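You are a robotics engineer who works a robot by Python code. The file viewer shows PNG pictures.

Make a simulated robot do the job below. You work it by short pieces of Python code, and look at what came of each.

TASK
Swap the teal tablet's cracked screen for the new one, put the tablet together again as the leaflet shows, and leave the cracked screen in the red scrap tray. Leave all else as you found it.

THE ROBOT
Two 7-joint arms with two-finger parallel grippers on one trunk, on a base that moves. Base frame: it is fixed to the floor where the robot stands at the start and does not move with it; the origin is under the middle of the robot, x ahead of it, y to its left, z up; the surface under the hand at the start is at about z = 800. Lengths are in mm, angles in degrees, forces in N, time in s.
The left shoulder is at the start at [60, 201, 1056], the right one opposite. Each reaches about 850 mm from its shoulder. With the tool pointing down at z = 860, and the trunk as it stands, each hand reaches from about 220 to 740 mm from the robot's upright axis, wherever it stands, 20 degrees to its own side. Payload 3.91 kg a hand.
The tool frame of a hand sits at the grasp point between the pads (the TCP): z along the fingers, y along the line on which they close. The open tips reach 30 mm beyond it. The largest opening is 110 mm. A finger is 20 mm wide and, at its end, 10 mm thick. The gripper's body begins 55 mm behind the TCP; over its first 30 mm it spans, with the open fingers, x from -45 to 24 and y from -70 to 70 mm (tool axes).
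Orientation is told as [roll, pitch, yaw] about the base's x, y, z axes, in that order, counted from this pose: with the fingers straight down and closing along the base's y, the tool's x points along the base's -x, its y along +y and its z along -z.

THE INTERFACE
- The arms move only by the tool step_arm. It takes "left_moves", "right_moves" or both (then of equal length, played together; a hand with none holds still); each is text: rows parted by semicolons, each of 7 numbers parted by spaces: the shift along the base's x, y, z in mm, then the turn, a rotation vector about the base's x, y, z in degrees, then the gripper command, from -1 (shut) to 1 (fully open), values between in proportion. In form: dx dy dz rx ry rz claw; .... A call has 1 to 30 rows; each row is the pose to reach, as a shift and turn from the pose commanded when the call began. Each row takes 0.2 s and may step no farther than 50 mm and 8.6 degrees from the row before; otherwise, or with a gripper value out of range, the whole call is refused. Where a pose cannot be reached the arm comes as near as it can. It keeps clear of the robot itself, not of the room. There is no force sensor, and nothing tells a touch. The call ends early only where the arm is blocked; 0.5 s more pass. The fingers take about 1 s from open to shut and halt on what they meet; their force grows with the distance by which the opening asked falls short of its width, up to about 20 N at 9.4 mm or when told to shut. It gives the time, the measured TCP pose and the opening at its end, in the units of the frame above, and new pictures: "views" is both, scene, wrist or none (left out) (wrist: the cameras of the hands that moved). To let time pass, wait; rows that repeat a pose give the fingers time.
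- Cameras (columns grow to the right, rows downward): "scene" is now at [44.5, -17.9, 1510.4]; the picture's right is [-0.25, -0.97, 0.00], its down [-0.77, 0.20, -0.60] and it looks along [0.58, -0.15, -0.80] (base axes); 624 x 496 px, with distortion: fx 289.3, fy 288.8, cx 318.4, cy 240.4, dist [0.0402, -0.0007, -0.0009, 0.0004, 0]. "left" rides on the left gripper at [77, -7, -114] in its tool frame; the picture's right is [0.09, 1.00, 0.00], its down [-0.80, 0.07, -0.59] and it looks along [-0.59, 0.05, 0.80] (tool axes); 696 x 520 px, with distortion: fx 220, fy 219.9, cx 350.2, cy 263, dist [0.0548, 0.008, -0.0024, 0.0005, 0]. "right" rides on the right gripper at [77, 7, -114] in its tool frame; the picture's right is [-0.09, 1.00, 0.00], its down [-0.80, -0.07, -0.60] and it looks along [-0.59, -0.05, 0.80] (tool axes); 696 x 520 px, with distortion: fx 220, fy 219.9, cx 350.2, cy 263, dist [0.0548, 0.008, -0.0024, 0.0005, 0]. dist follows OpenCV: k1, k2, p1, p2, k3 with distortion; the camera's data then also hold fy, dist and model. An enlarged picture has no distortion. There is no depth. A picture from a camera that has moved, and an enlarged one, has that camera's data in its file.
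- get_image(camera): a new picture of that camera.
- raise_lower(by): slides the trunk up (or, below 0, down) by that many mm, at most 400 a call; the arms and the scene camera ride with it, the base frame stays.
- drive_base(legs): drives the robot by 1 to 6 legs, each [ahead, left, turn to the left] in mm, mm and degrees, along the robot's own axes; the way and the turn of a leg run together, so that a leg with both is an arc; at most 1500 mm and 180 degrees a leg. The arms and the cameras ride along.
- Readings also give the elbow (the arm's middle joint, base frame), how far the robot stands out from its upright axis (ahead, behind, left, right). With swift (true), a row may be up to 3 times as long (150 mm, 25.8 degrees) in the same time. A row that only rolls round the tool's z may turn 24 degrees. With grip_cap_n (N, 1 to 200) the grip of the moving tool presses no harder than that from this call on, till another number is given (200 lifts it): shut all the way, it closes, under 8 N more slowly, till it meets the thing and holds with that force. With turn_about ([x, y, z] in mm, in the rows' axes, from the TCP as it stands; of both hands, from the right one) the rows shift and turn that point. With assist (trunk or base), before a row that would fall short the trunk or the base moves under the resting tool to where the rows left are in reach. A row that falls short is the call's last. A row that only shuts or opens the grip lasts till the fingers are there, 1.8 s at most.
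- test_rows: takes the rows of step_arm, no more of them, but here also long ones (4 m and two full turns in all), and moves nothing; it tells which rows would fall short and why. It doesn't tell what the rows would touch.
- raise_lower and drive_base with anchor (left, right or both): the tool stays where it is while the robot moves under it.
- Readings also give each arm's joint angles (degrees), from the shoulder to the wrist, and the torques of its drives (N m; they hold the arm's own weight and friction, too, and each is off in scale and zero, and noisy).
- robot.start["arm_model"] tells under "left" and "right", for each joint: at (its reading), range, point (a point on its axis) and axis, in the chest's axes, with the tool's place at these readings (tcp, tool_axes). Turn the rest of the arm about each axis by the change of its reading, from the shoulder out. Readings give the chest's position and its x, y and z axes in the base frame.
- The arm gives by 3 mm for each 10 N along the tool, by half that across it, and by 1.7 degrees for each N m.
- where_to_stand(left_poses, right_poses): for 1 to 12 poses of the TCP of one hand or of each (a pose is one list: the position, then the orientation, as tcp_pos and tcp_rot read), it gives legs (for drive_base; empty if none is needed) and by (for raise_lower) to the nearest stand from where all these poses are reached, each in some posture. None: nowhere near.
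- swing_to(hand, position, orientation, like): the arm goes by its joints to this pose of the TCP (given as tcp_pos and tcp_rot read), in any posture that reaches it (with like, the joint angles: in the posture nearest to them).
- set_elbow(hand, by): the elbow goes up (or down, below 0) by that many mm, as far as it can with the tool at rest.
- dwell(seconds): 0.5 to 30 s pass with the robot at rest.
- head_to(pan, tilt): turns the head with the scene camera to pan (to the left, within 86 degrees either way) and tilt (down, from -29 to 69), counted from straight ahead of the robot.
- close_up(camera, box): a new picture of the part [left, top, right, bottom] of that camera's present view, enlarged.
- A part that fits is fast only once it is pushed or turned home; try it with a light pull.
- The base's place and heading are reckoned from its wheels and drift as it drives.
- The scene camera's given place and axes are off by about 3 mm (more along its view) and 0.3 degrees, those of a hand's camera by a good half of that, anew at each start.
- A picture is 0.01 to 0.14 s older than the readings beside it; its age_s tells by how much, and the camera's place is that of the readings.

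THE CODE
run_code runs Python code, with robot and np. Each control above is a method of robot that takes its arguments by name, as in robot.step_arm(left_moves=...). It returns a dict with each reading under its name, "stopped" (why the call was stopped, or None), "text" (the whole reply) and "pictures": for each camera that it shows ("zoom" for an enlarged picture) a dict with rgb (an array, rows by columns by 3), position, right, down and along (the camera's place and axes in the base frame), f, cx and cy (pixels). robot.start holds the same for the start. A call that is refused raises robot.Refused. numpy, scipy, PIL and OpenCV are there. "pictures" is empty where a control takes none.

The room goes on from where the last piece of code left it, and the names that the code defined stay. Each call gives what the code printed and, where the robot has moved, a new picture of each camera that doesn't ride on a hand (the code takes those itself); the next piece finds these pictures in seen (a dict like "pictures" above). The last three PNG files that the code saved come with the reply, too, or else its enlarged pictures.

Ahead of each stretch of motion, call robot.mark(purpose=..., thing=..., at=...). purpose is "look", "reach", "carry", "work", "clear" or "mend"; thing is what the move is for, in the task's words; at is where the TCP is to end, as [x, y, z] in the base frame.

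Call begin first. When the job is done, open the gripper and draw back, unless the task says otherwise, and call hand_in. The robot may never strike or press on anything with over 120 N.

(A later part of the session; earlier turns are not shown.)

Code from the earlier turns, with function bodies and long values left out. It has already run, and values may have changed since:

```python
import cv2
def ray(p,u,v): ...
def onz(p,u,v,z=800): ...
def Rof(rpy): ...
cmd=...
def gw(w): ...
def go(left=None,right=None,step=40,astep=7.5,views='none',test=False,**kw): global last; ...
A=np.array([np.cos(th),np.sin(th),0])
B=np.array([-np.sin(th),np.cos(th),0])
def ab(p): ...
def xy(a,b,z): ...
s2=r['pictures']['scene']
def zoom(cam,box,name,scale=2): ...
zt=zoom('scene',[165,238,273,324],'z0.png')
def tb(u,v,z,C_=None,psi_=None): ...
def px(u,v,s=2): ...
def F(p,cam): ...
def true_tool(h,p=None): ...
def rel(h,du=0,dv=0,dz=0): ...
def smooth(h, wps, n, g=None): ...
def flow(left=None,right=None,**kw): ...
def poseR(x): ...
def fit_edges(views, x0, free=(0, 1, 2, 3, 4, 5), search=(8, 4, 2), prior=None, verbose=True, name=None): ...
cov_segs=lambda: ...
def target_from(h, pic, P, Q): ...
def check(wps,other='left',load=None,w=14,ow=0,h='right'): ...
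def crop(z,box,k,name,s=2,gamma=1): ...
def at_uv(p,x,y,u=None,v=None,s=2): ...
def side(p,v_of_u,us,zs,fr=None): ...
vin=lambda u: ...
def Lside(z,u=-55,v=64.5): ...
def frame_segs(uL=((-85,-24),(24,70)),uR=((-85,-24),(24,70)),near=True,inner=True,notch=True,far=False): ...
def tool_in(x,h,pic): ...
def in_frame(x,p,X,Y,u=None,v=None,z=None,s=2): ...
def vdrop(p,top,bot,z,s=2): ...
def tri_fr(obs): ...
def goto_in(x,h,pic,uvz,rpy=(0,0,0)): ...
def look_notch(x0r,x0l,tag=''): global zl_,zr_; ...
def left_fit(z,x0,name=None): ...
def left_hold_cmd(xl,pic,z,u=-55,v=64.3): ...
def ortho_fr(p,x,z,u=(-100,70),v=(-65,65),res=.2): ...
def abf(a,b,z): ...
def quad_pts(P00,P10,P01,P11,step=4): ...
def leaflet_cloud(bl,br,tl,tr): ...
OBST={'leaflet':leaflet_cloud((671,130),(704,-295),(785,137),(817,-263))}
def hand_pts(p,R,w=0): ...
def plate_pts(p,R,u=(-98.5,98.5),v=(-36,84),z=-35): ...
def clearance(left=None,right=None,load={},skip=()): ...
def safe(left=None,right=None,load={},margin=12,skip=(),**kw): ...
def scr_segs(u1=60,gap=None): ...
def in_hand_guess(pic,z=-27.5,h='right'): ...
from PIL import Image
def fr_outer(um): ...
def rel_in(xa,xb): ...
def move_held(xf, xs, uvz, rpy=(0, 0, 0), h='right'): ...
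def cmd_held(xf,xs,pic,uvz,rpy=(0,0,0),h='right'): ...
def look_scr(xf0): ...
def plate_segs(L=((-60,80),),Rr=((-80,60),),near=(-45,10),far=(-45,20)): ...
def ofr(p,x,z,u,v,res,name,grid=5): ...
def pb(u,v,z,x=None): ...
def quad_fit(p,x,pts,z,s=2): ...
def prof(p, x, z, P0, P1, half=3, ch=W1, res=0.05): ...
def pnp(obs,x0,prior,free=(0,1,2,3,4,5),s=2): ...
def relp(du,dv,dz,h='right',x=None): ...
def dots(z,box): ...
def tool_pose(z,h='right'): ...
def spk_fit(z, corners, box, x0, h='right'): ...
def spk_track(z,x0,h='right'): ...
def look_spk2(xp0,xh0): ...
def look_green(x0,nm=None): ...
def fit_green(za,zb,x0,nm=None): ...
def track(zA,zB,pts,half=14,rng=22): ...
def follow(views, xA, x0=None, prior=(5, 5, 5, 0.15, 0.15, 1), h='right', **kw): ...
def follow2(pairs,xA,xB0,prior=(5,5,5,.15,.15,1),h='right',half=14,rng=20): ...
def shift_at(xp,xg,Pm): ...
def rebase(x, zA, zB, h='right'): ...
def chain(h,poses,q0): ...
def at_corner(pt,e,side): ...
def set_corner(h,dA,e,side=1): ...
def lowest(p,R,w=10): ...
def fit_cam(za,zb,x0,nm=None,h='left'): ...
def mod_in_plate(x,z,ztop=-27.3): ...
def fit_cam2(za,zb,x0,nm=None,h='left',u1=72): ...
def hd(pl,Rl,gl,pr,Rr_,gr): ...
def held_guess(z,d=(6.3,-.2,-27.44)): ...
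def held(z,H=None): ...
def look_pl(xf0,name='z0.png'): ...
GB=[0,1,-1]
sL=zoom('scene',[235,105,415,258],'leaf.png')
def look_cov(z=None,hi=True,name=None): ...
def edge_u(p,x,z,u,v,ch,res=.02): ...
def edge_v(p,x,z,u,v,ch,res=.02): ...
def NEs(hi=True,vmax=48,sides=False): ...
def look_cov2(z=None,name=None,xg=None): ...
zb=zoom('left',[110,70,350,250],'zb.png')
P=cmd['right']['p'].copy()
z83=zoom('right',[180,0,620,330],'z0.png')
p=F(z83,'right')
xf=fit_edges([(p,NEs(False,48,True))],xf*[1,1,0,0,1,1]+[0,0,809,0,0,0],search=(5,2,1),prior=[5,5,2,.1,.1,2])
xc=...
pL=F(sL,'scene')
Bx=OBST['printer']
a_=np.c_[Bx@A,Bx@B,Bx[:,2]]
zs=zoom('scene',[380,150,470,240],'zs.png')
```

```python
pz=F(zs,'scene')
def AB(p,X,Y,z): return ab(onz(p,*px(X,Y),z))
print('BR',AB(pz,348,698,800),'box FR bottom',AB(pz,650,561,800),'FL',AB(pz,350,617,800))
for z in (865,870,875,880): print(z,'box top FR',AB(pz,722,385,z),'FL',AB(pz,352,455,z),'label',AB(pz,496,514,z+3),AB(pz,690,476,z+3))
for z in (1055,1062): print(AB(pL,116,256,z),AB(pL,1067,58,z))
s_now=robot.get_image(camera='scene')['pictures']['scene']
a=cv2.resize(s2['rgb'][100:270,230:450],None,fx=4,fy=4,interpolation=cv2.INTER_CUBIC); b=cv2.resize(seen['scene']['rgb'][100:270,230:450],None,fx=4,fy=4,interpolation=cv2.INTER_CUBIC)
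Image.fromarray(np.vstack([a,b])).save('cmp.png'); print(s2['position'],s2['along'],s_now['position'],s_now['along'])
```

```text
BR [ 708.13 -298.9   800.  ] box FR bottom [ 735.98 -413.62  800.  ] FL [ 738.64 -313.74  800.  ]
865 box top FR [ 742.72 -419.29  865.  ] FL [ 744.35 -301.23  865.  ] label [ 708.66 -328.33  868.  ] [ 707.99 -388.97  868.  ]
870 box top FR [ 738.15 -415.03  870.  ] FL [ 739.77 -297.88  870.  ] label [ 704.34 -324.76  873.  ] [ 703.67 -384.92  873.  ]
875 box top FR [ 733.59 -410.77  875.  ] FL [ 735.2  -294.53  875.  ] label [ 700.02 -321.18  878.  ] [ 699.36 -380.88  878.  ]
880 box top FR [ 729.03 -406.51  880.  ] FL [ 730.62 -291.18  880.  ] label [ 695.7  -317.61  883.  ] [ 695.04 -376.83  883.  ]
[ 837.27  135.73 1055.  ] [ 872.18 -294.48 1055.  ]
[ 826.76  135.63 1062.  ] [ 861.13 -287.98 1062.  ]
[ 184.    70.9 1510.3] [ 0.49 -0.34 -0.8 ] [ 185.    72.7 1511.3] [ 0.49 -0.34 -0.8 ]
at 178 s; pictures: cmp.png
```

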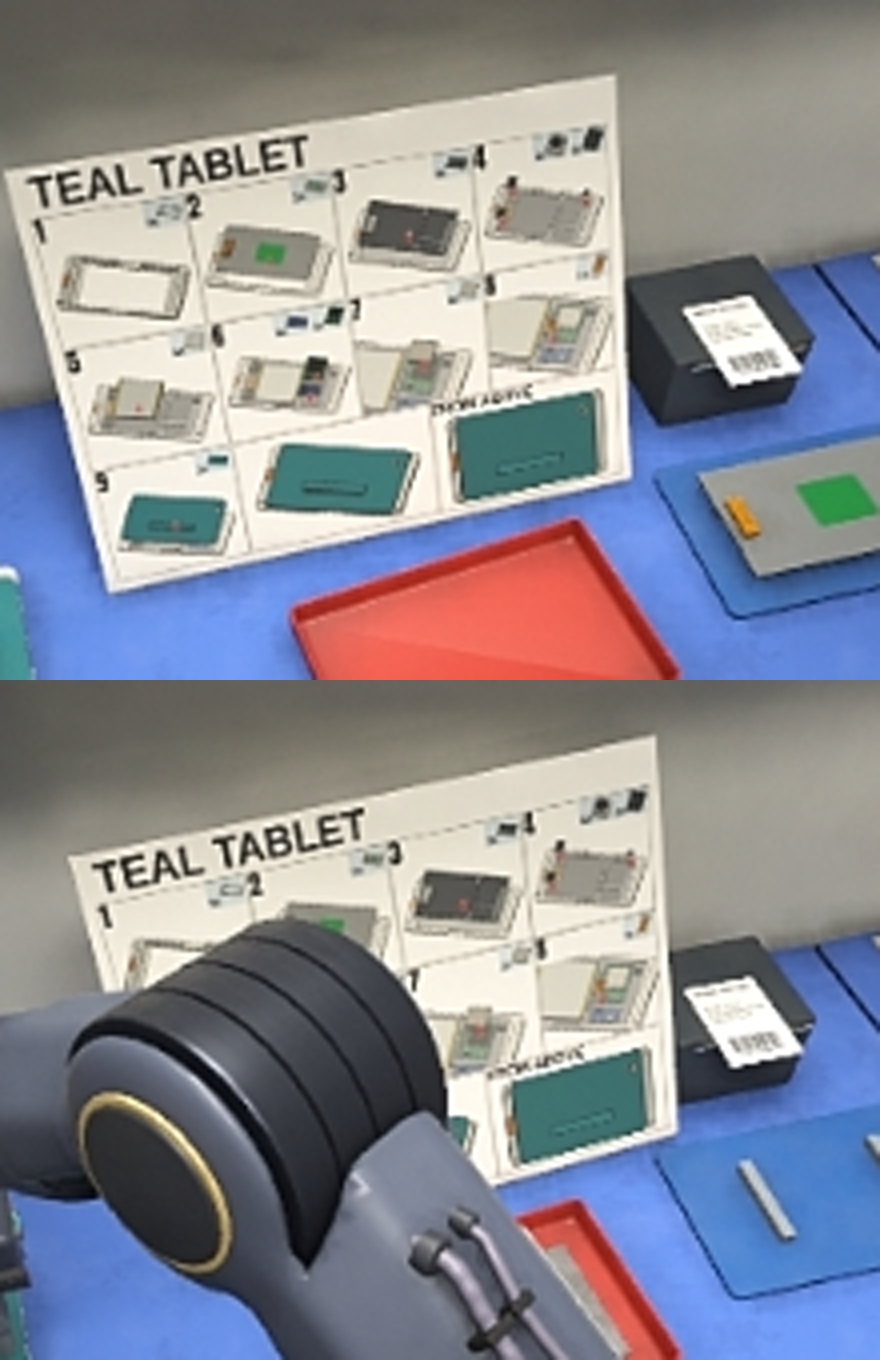

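```python
p2_=F(s2,'scene')
def S2(X,Y,z): return ab(onz(p2_,(X+.5)/4-.5+230,(Y+.5)/4-.5+100,z))
print('first',S2(110,593,800),S2(633,478,800),S2(4,170,1062),S2(615,74,1062))
OBST['leaflet']=np.r_[quad_pts(xy(675,125,800),xy(708,-299,800),xy(827,136,1062),xy(861,-288,1062)),quad_pts(xy(675,125,803),xy(708,-299,803),xy(865,138,803),xy(898,-285,803),8)]
OBST['printer']=np.r_[quad_pts(xy(738,-297,800),xy(736,-414,800),xy(738,-297,872),xy(736,-414,872),3),quad_pts(xy(738,-297,872),xy(736,-414,872),xy(860,-297,872),xy(858,-414,872)),
                      quad_pts(xy(702,-323,874),xy(702,-383,874),xy(790,-323,874),xy(790,-383,874),3),quad_pts(xy(730,-305,868),xy(729,-408,868),xy(738,-305,868),xy(737,-408,868),3)]
OBST['bars']=np.r_[quad_pts(xy(565,-322,813),xy(565,-334,813),xy(657,-322,813),xy(657,-334,813)),quad_pts(xy(565,-428,813),xy(565,-440,813),xy(657,-428,813),xy(657,-440,813))]
eP=[0,-45,-19.4]; dirP=Rof(eP).apply([0,0,-1]); print(ab(dirP))
tipT=xy(724,-315,817.5); T1=tipT-30*dirP; T0=T1-42*dirP; print(ab(T1),ab(T0))
Rw=[(xy(570,130,915),[0,-12,-19.4],gw(20)),(xy(590,-170,915),[0,-38,-19.4],-1),(xy(640,-300,895),eP,-1),(T0,eP,-1,1.2)]
dl=cmd['left']['R'].apply([0,0,-1])
Lw=[(cmd['left']['p']-45*dl+xy(0,8,0),[0,-42,-18.5],gw(30)),(xy(440,410,960),[0,-25,-15],1,4)]
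print(clearance(Lw,Rw)); go(left=smooth('left',Lw,None),right=smooth('right',Rw,None),step=50,astep=8.6,test=True)
print(clearance(None,Rw+[(T1,eP,-1,2)]))
go(right=smooth('right',Rw+[(T1,eP,-1,2),(T1+xy(-10,52,0),eP,-1,3)],None),step=50,astep=8.6,test=True)
```

```text
first [691.86 173.15 800.  ] [ 693.54 -252.81  800.  ] [ 846.77  174.07 1062.  ] [ 846.49 -250.63 1062.  ]
[ 0.71 -0.   -0.71]
[ 702.79 -315.    838.71] [ 673.09 -315.    868.41]
{('left', 'leaflet'): (258.9, 0.0), ('left', 'tray'): (276.9, 0.0), ('left', 'printer'): (641.5, 0.0), ('left', 'shelf'): (299.7, 5.0), ('left', 'bars'): (636.2, 0.0), ('right', 'leaflet'): (34.0, 15.0), ('right', 'tray'): (58.4, 5.0), ('right', 'printer'): (14.5, 15.0), ('right', 'shelf'): (151.8, 1.5), ('right', 'bars'): (40.1, 14.75), 'hands': (51.8, 0.25)}
every row is in reach
{('right', 'leaflet'): (6.9, 17.0), ('right', 'tray'): (58.4, 5.0), ('right', 'printer'): (6.7, 17.0), ('right', 'shelf'): (151.9, 1.5), ('right', 'bars'): (29.8, 17.0), 'hands': (52.3, 0.0)}
every row is in reach
at 178 s; pictures: scene
```

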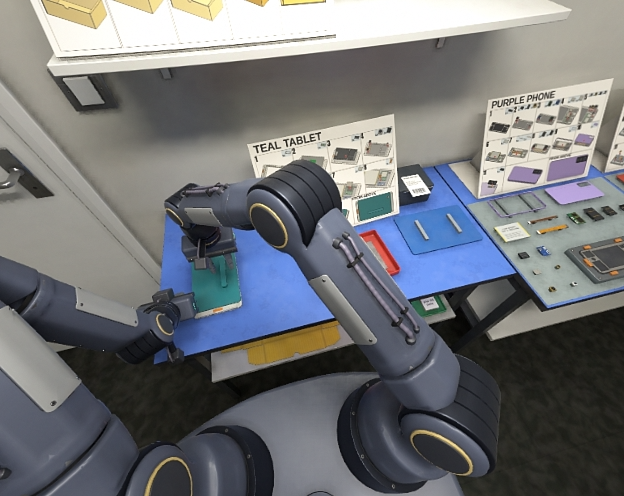

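```python
T0=T1-36*dirP+xy(-10,0,-4)
Rw=[(xy(570,130,915),[0,-12,-19.4],gw(20)),(xy(585,-170,908),[0,-38,-19.4],-1),(xy(630,-298,882),eP,-1),(T0,eP,-1,1.2)]
robot.mark(purpose='mend',thing='leaflet',at=T1.tolist())
r=safe(Lw,Rw)
z84=zoom('right',[250,100,470,290],'z0.png')
zs=zoom('scene',[360,150,470,250],'zs.png')
zt1=zoom('scene',[170,235,274,320],'zt.png')
```

```text
{('right', 'leaflet'): (34.7, 15.0), ('right', 'tray'): (50.5, 11.25), ('right', 'printer'): (24.3, 15.0), ('right', 'bars'): (28.5, 14.75), 'hands': (51.8, 0.25)}
left [549.9 240.7 958.8] [  0.5 -25.  -15.1] w 109.8 cmd [551.2  240.57 960.  ] elb [303.2, 415.5, 1363.9] 
  j [-48.8, -6.5, -53.3, 142.7, 116.0, -26.1, -129.3] tq [-1.3, 0.04, 3.93, -4.6, 0.07, 0.33, 0.07]
right [ 522.7 -518.6  858.3] [  0.1 -45.5 -19.5] w 0.0 cmd [ 524.81 -518.78  860.17] elb [284.8, -327.8, 1262.8] 
  j [19.4, 43.0, -23.7, 93.9, -78.1, -25.5, 49.3] tq [-5.87, -15.19, 0.12, -3.04, 0.31, -0.3, -0.02]
t 182.6 stopped None
at 183 s; pictures: scene, z0.png, zs.png, zt.png
```

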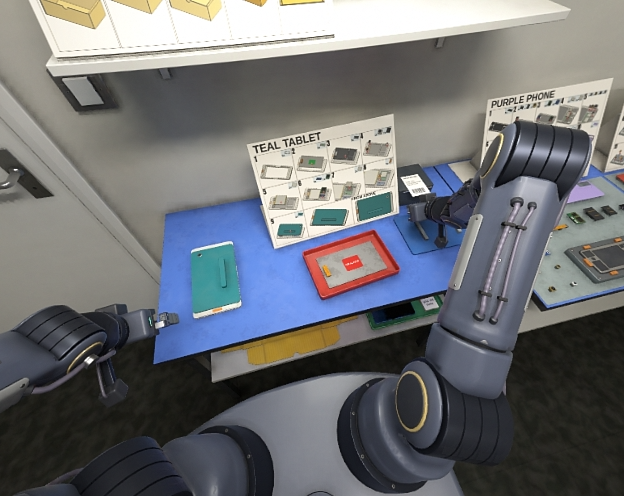

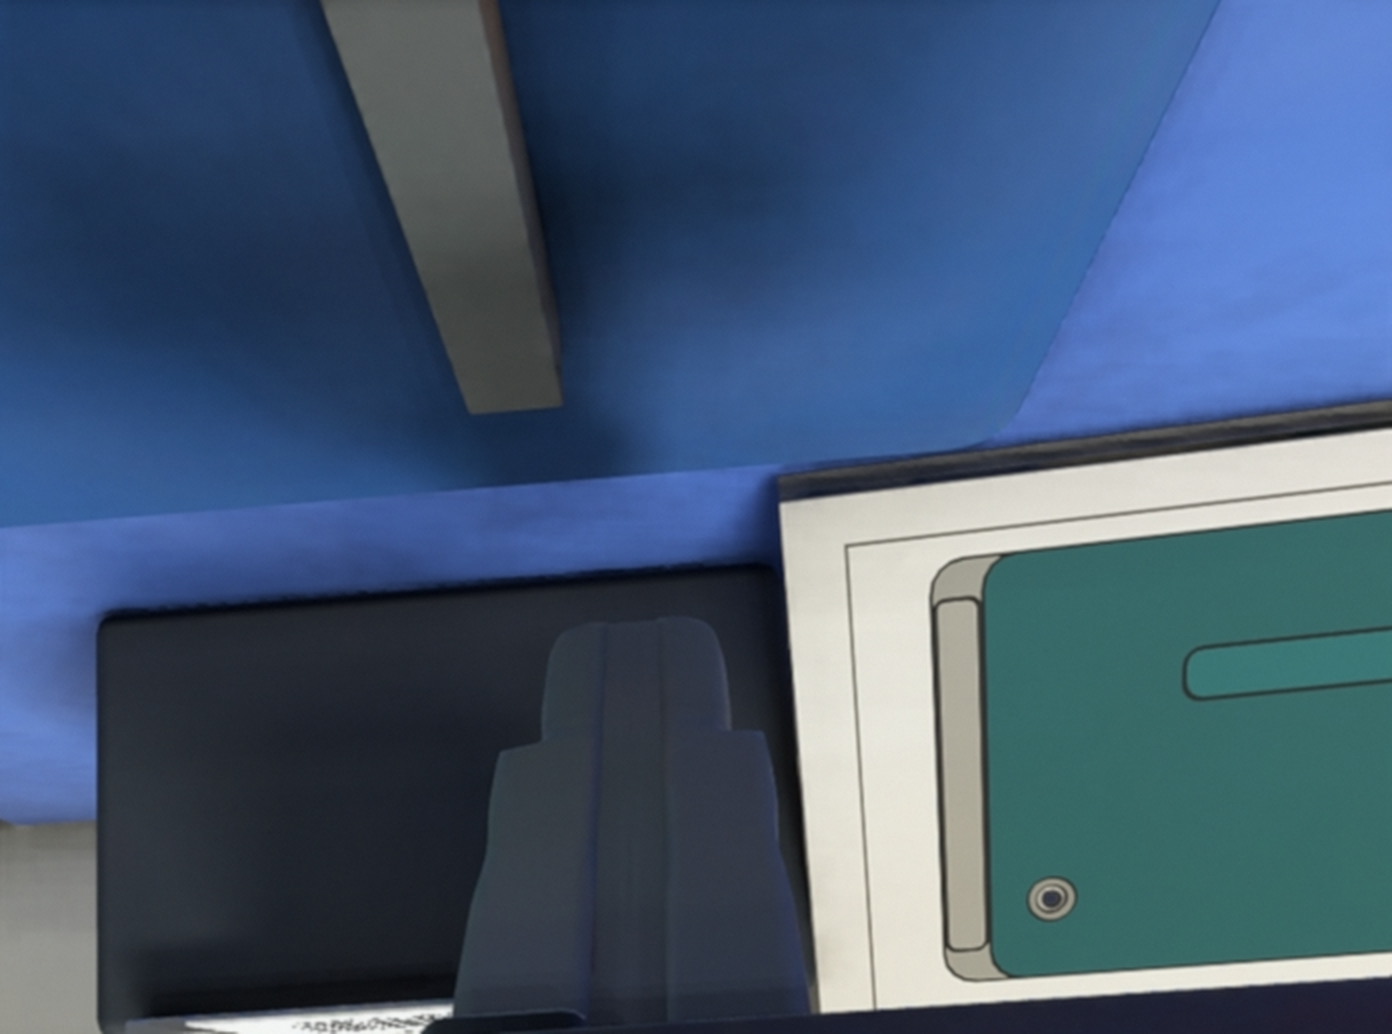

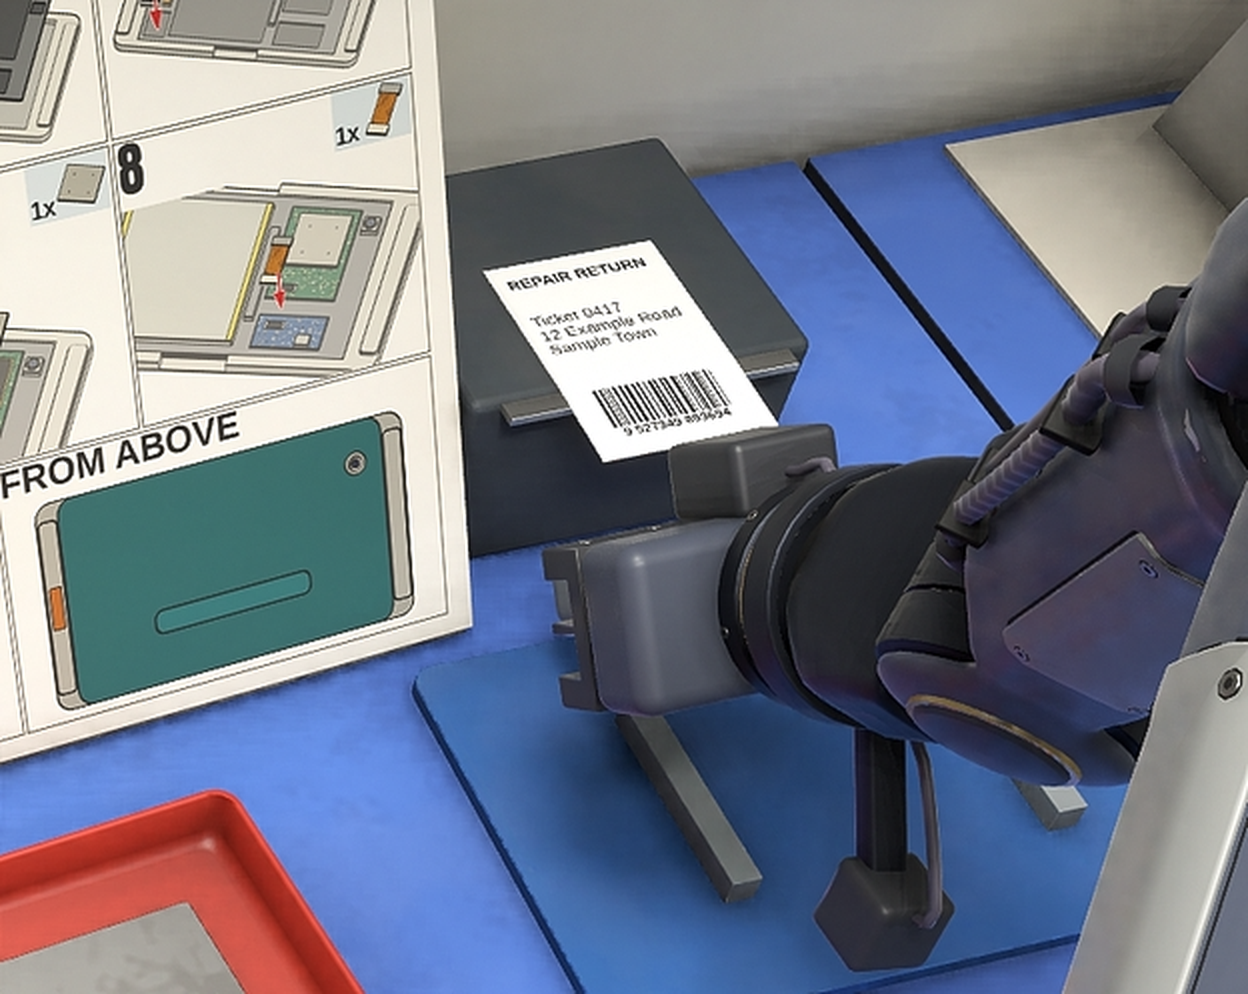

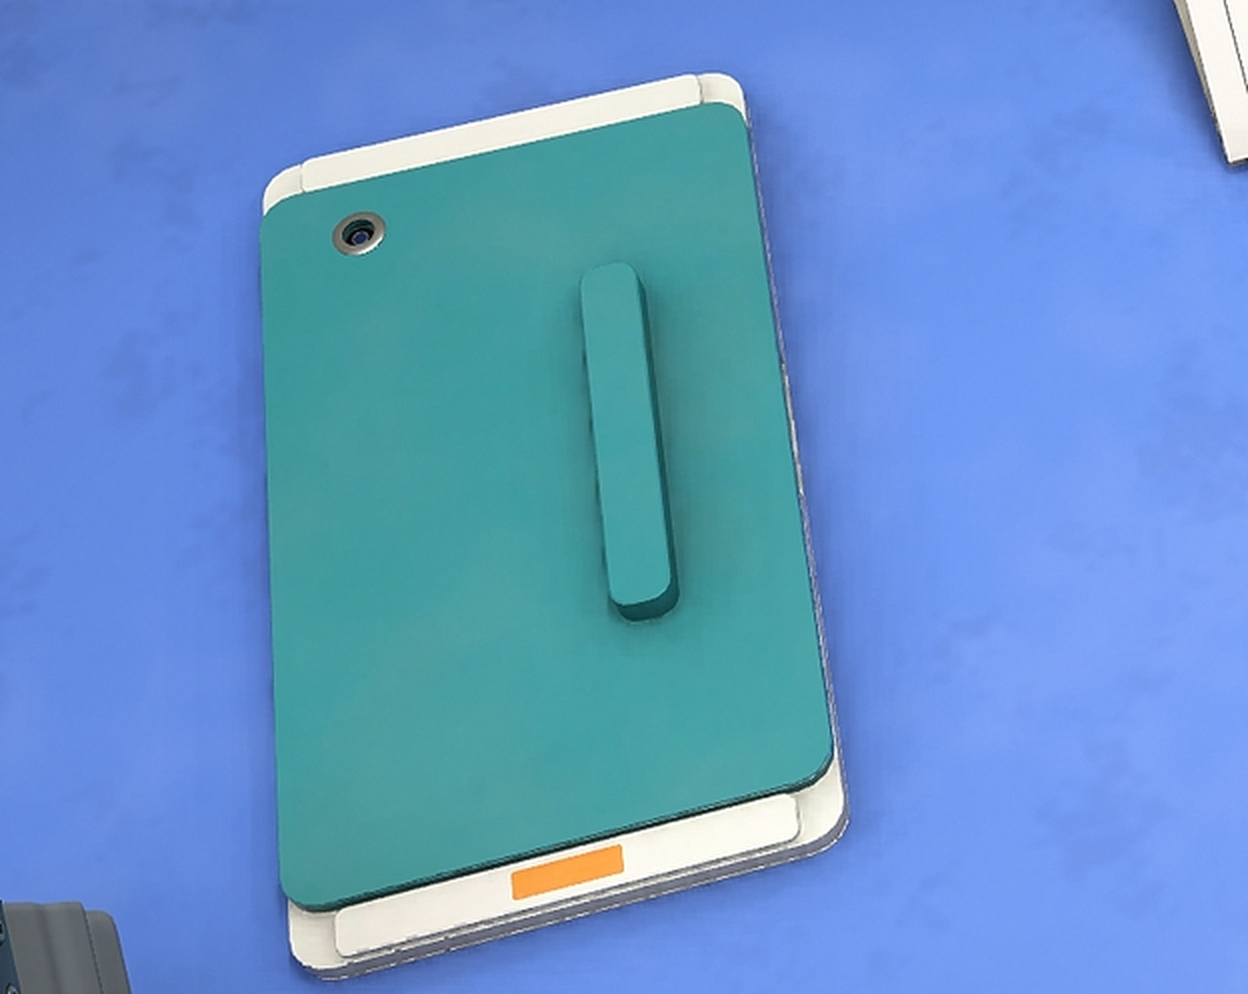

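```python
p84=F(z84,'right'); pz=F(zs,'scene')
def tri2(pa,XY,pb_,XY2):
    o1,d1=ray(pa,*px(*XY)); o2,d2=ray(pb_,*px(*XY2)); s=np.linalg.lstsq(np.c_[d1,-d2],o2-o1,rcond=None)[0]; a=o1+d1*s[0]; b=o2+d2*s[1]; return ab(a),round(np.linalg.norm(a-b),1)
print('sheet corner',tri2(p84,(780,503),pz,(471,628)))
print('ring',tri2(p84,(1052,898),pz,(356,464)))
print('base corner',AB(p84,779,478,802),'box FL',AB(p84,775,567,802),'box FR',AB(p84,102,617,802))
t,R=true_tool('right',z84); print('tool',ab(t),'tip',ab(t+R.apply([0,0,-30])), 'cmd',ab(cmd['right']['p']))
```

```text
sheet corner (array([ 702.75, -294.7 ,  806.34]), np.float64(0.4))
ring (array([ 732.28, -254.58,  862.83]), np.float64(1.2))
base corner [ 703.86 -294.44  802.  ] box FL [ 736.99 -293.53  802.  ] box FR [ 733.65 -410.38  802.  ]
tool [ 664.59 -315.81  858.96] tip [ 686.02 -315.78  837.97] cmd [ 667.33 -315.    860.17]
at 183 s; pictures: none, as the robot has not moved
```

```python
T1=xy(703,-311,837.4); T2=T1+xy(-8,52.5,0)
robot.mark(purpose='mend',thing='leaflet',at=T2.tolist())
r=go(right=[(T1+xy(-12,-2,8),None,None,1),(T1,None,None,2),(T1+xy(-.5,7,0),None,None,1),(T2-xy(-1,7,0),None,None,4),(T2,None,None,2)])
z85=zoom('right',[250,100,470,290],'z0.png')
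sL2=zoom('scene',[215,105,415,268],'leaf.png')
```

```text
right [ 568.3 -476.4  835.7] [  0.  -45.5 -19.5] w 0.0 cmd [ 569.68 -474.68  837.4 ] elb [323.0, -310.3, 1250.8] 
  j [12.6, 48.2, -23.7, 94.4, -60.9, -22.6, 38.0] tq [-6.63, -14.91, 1.1, -3.32, 0.01, -0.43, 0.04]
t 185.1 stopped None
at 185 s; pictures: scene, z0.png, leaf.png
```

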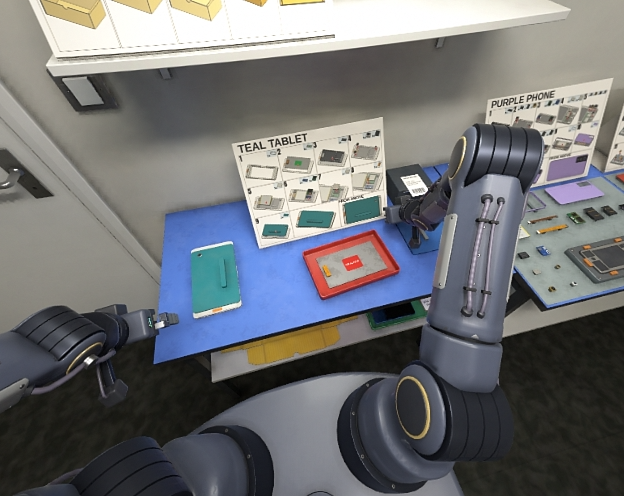

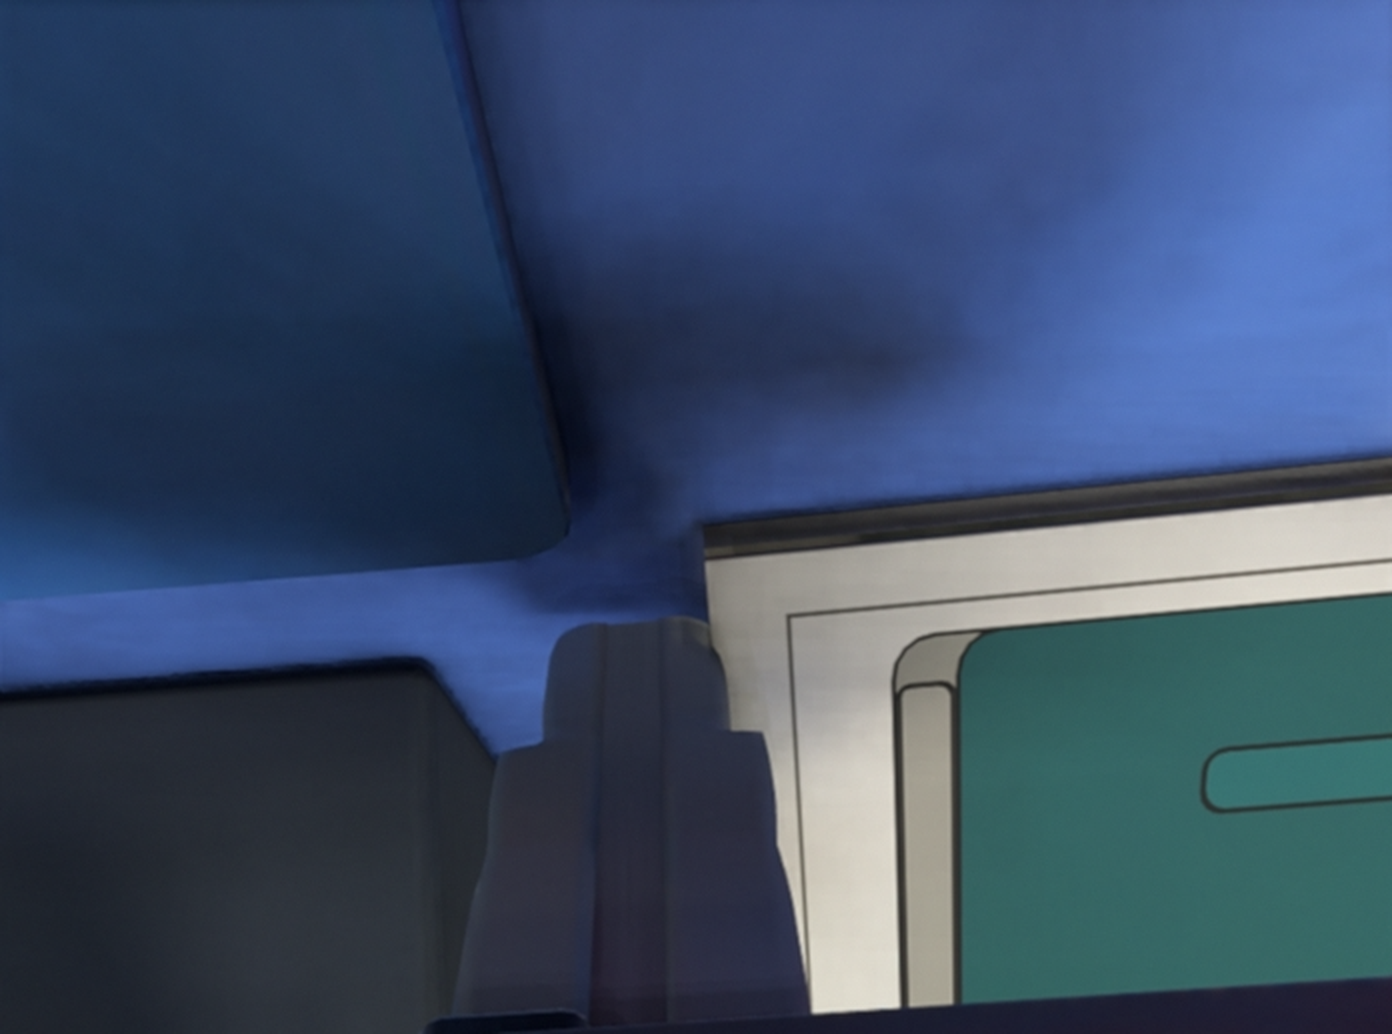

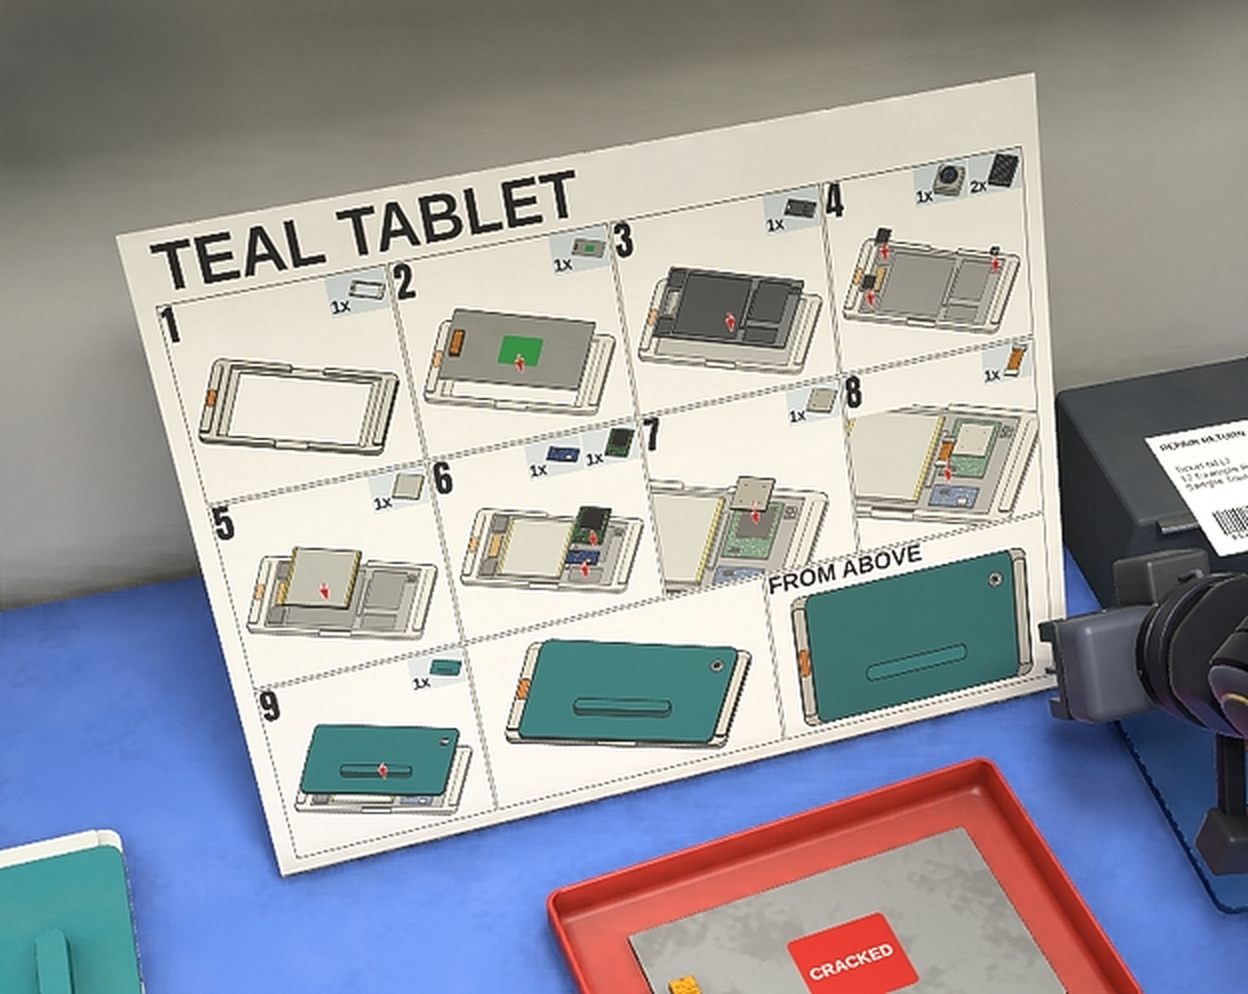

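```python
pL2=F(sL2,'scene'); print('BL',AB(pL2,281,877,800),'TL',AB(pL2,116,236,1062),'TR',AB(pL2,1035,73,1062))
OBST['leaflet']=quad_pts(xy(694,170,800),xy(698,-250,800),xy(846,172,1062),xy(850,-248,1062))
c=cmd['right']['p']
Rw=[(c+xy(-16,-4,14),eP,-1,1),(c+xy(-70,-6,60),[0,-42,-19.4],gw(20)),(xy(480,-250,965),[0,-25,-22],1,3)]
robot.mark(purpose='clear',thing='leaflet',at=xy(480,-250,965).tolist())
print(clearance(None,Rw)); 
r=safe(None,Rw,skip=('leaflet',))
zA=zoom('scene',[150,100,500,380],'all.png')
zt2=zoom('scene',[295,220,410,310],'tray.png')
```

```text
BL [686.7  168.53 800.  ] TL [ 840.15  172.91 1062.  ] TR [ 854.52 -252.09 1062.  ]
{('right', 'leaflet'): (0.9, 0.25), ('right', 'tray'): (34.5, 0.0), ('right', 'printer'): (32.1, 0.0), ('right', 'shelf'): (247.0, 3.5), ('right', 'bars'): (46.3, 0.0), 'hands': (503.8, 6.0)}
{('right', 'tray'): (34.5, 0.0), ('right', 'printer'): (32.1, 0.0), ('right', 'bars'): (46.3, 0.0)}
right [ 367.3 -396.7  963.9] [  0.  -25.4 -22.1] w 109.7 cmd [ 369.71 -395.24  965.  ] elb [149.4, -204.3, 1381.0] 
  j [-32.8, 9.5, -70.6, 122.8, -158.6, -22.5, 124.7] tq [-4.17, -2.01, 0.4, -4.33, 0.25, 0.54, -0.02]
t 186.9 stopped None
at 187 s; pictures: scene, all.png, tray.png
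```

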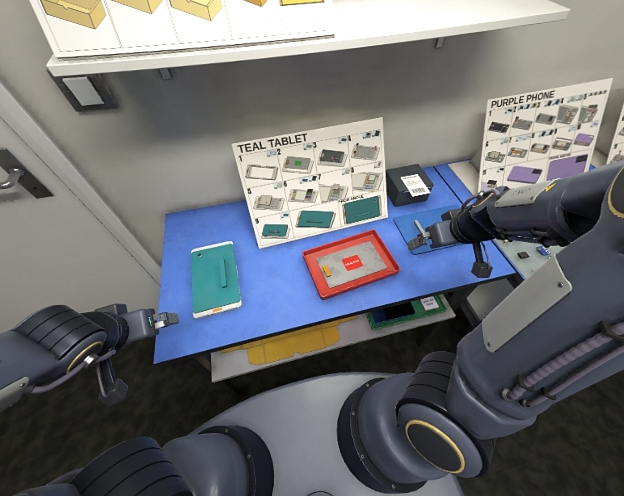

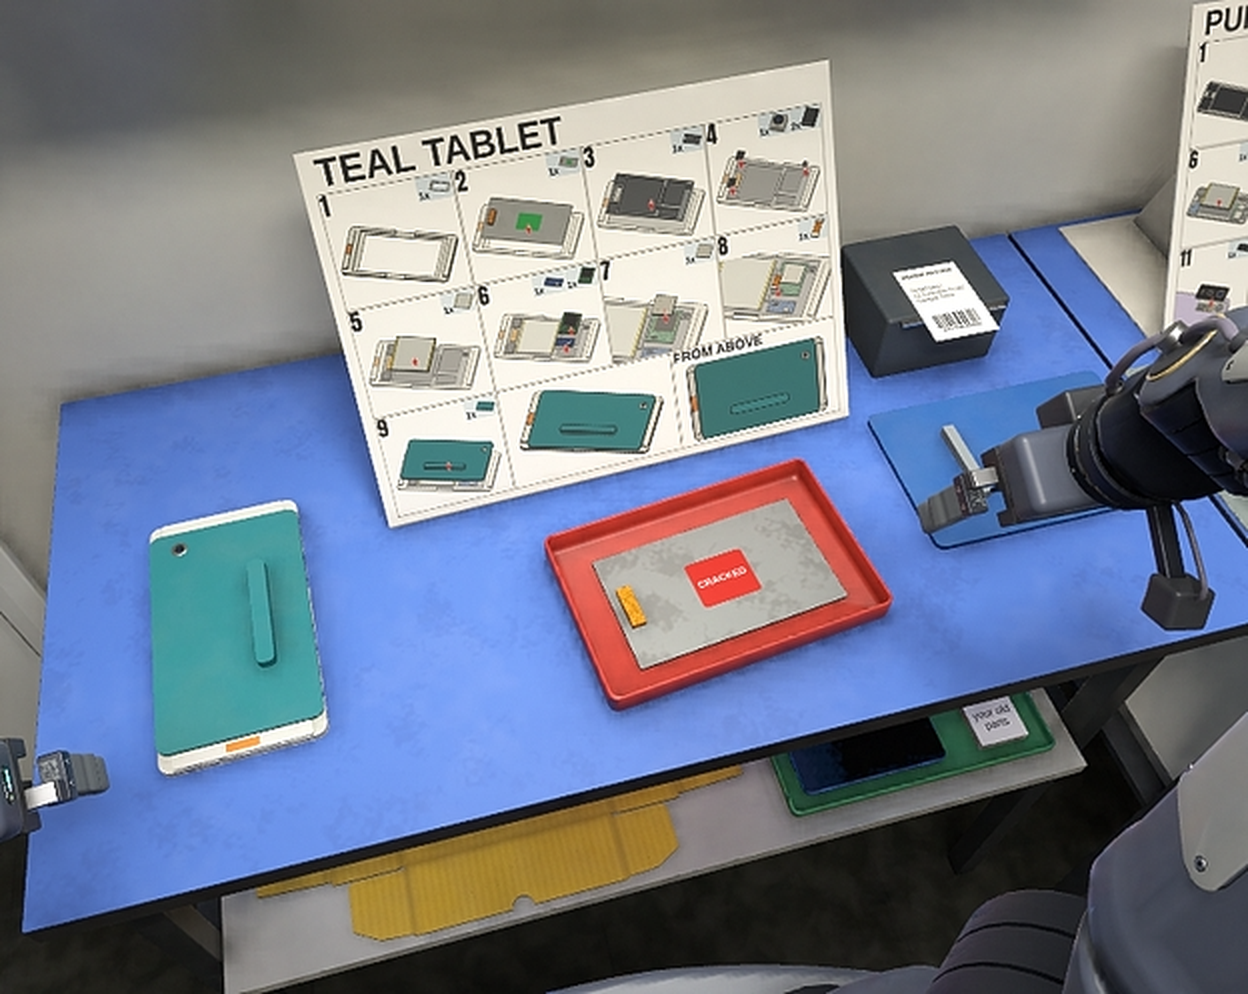

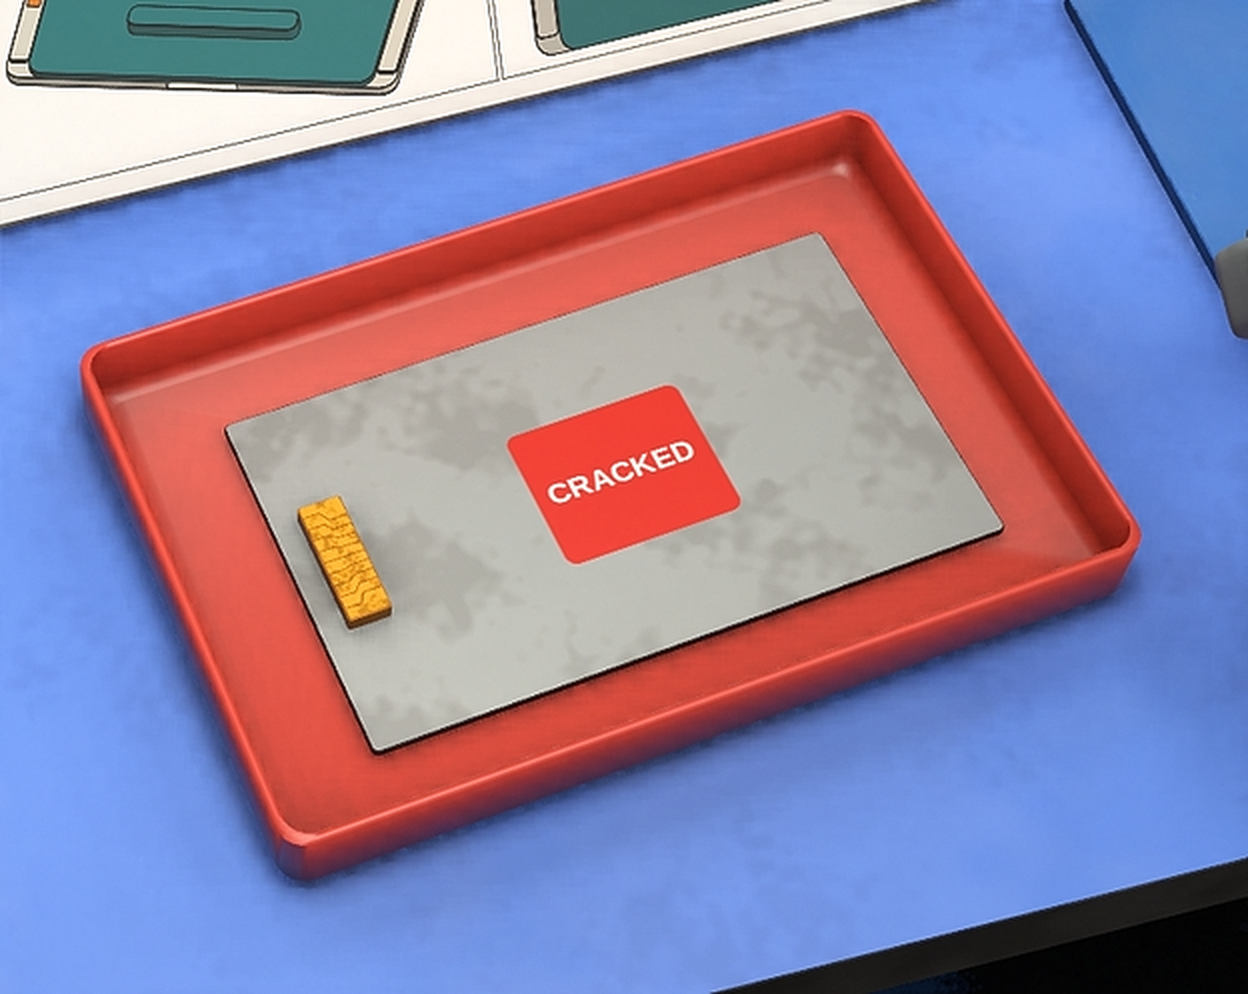

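```python
zt3=zoom('scene',[170,235,274,320],'zt.png')
ca=cv2.resize(s2['rgb'][90:400,140:624],None,fx=2.4,fy=2.4,interpolation=cv2.INTER_CUBIC); cb=cv2.resize(seen['scene']['rgb'][90:400,140:624],None,fx=2.4,fy=2.4,interpolation=cv2.INTER_CUBIC)
Image.fromarray(np.vstack([ca,cb])).save('cmp.png')
p=F(z83,'right')
xf=fit_edges([(p,NEs(False,48,True))],np.r_[682,69,809,0,.15,-18.5],search=(8,4,2,1),prior=[5,5,2,.1,.1,2])
xc=fit_edges([(p,[((-85,60.1,0),(20,60.1,0),GB,0),((-10,-60.1,0),(-85,-60.1,0),GB,0)])],xf+[0,0,4.3,0,0,0],search=(6,3,1.5),prior=[.1,5,5,.1,.3,2]); print('cover in frame',rel_in(xf,xc))
ims=[]
for zz in (zt,zt3):
    pp=F(zz,'scene'); x=fit_edges([(pp,[((-85,60.1,0),(85,60.1,0),GB,0),((-98.2,-45,0),(-98.2,45,0),[1,0,0],0),((98.2,-45,0),(98.2,45,0),[1,0,0],0)])],np.r_[682,71,812,0,0,-18.4],free=(0,1,5),search=(20,10,4))
    ims.append(ortho_fr(pp,x,0,(-120,120),(-70,70),.22))
Image.fromarray(np.vstack(ims)).save('cmp2.png')
```

```text
fit [682.97  67.19 809.67  -0.     0.16 -18.41] uv [  1.83  -4.27 809.67] n 32 med mm 0.031122061933306897
numpy/_core/fromnumeric.py:3860: RuntimeWarning: Mean of empty slice.
  return _methods._mean(a, axis=axis, dtype=dtype,
numpy/_core/_methods.py:144: RuntimeWarning: invalid value encountered in scalar divide
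  ret = ret.dtype.type(ret / rcount)
fit [682.97  67.19 813.97  -0.     0.16 -18.41] uv [  1.83  -4.27 813.97] n 0 med mm nan
cover in frame (array([-0.01, -0.  ,  4.3 ]), array([0., 0., 0.]))
fit [681.29  73.19 812.     0.     0.   -18.19] uv [ -1.65   0.9  812.  ] n 86 med mm 0.03084858023667284
fit [683.76  76.64 812.     0.     0.   -18.6 ] uv [ -0.38   4.95 812.  ] n 86 med mm 0.05365156130871932
at 187 s; pictures: zt.png, cmp.png, cmp2.png
```

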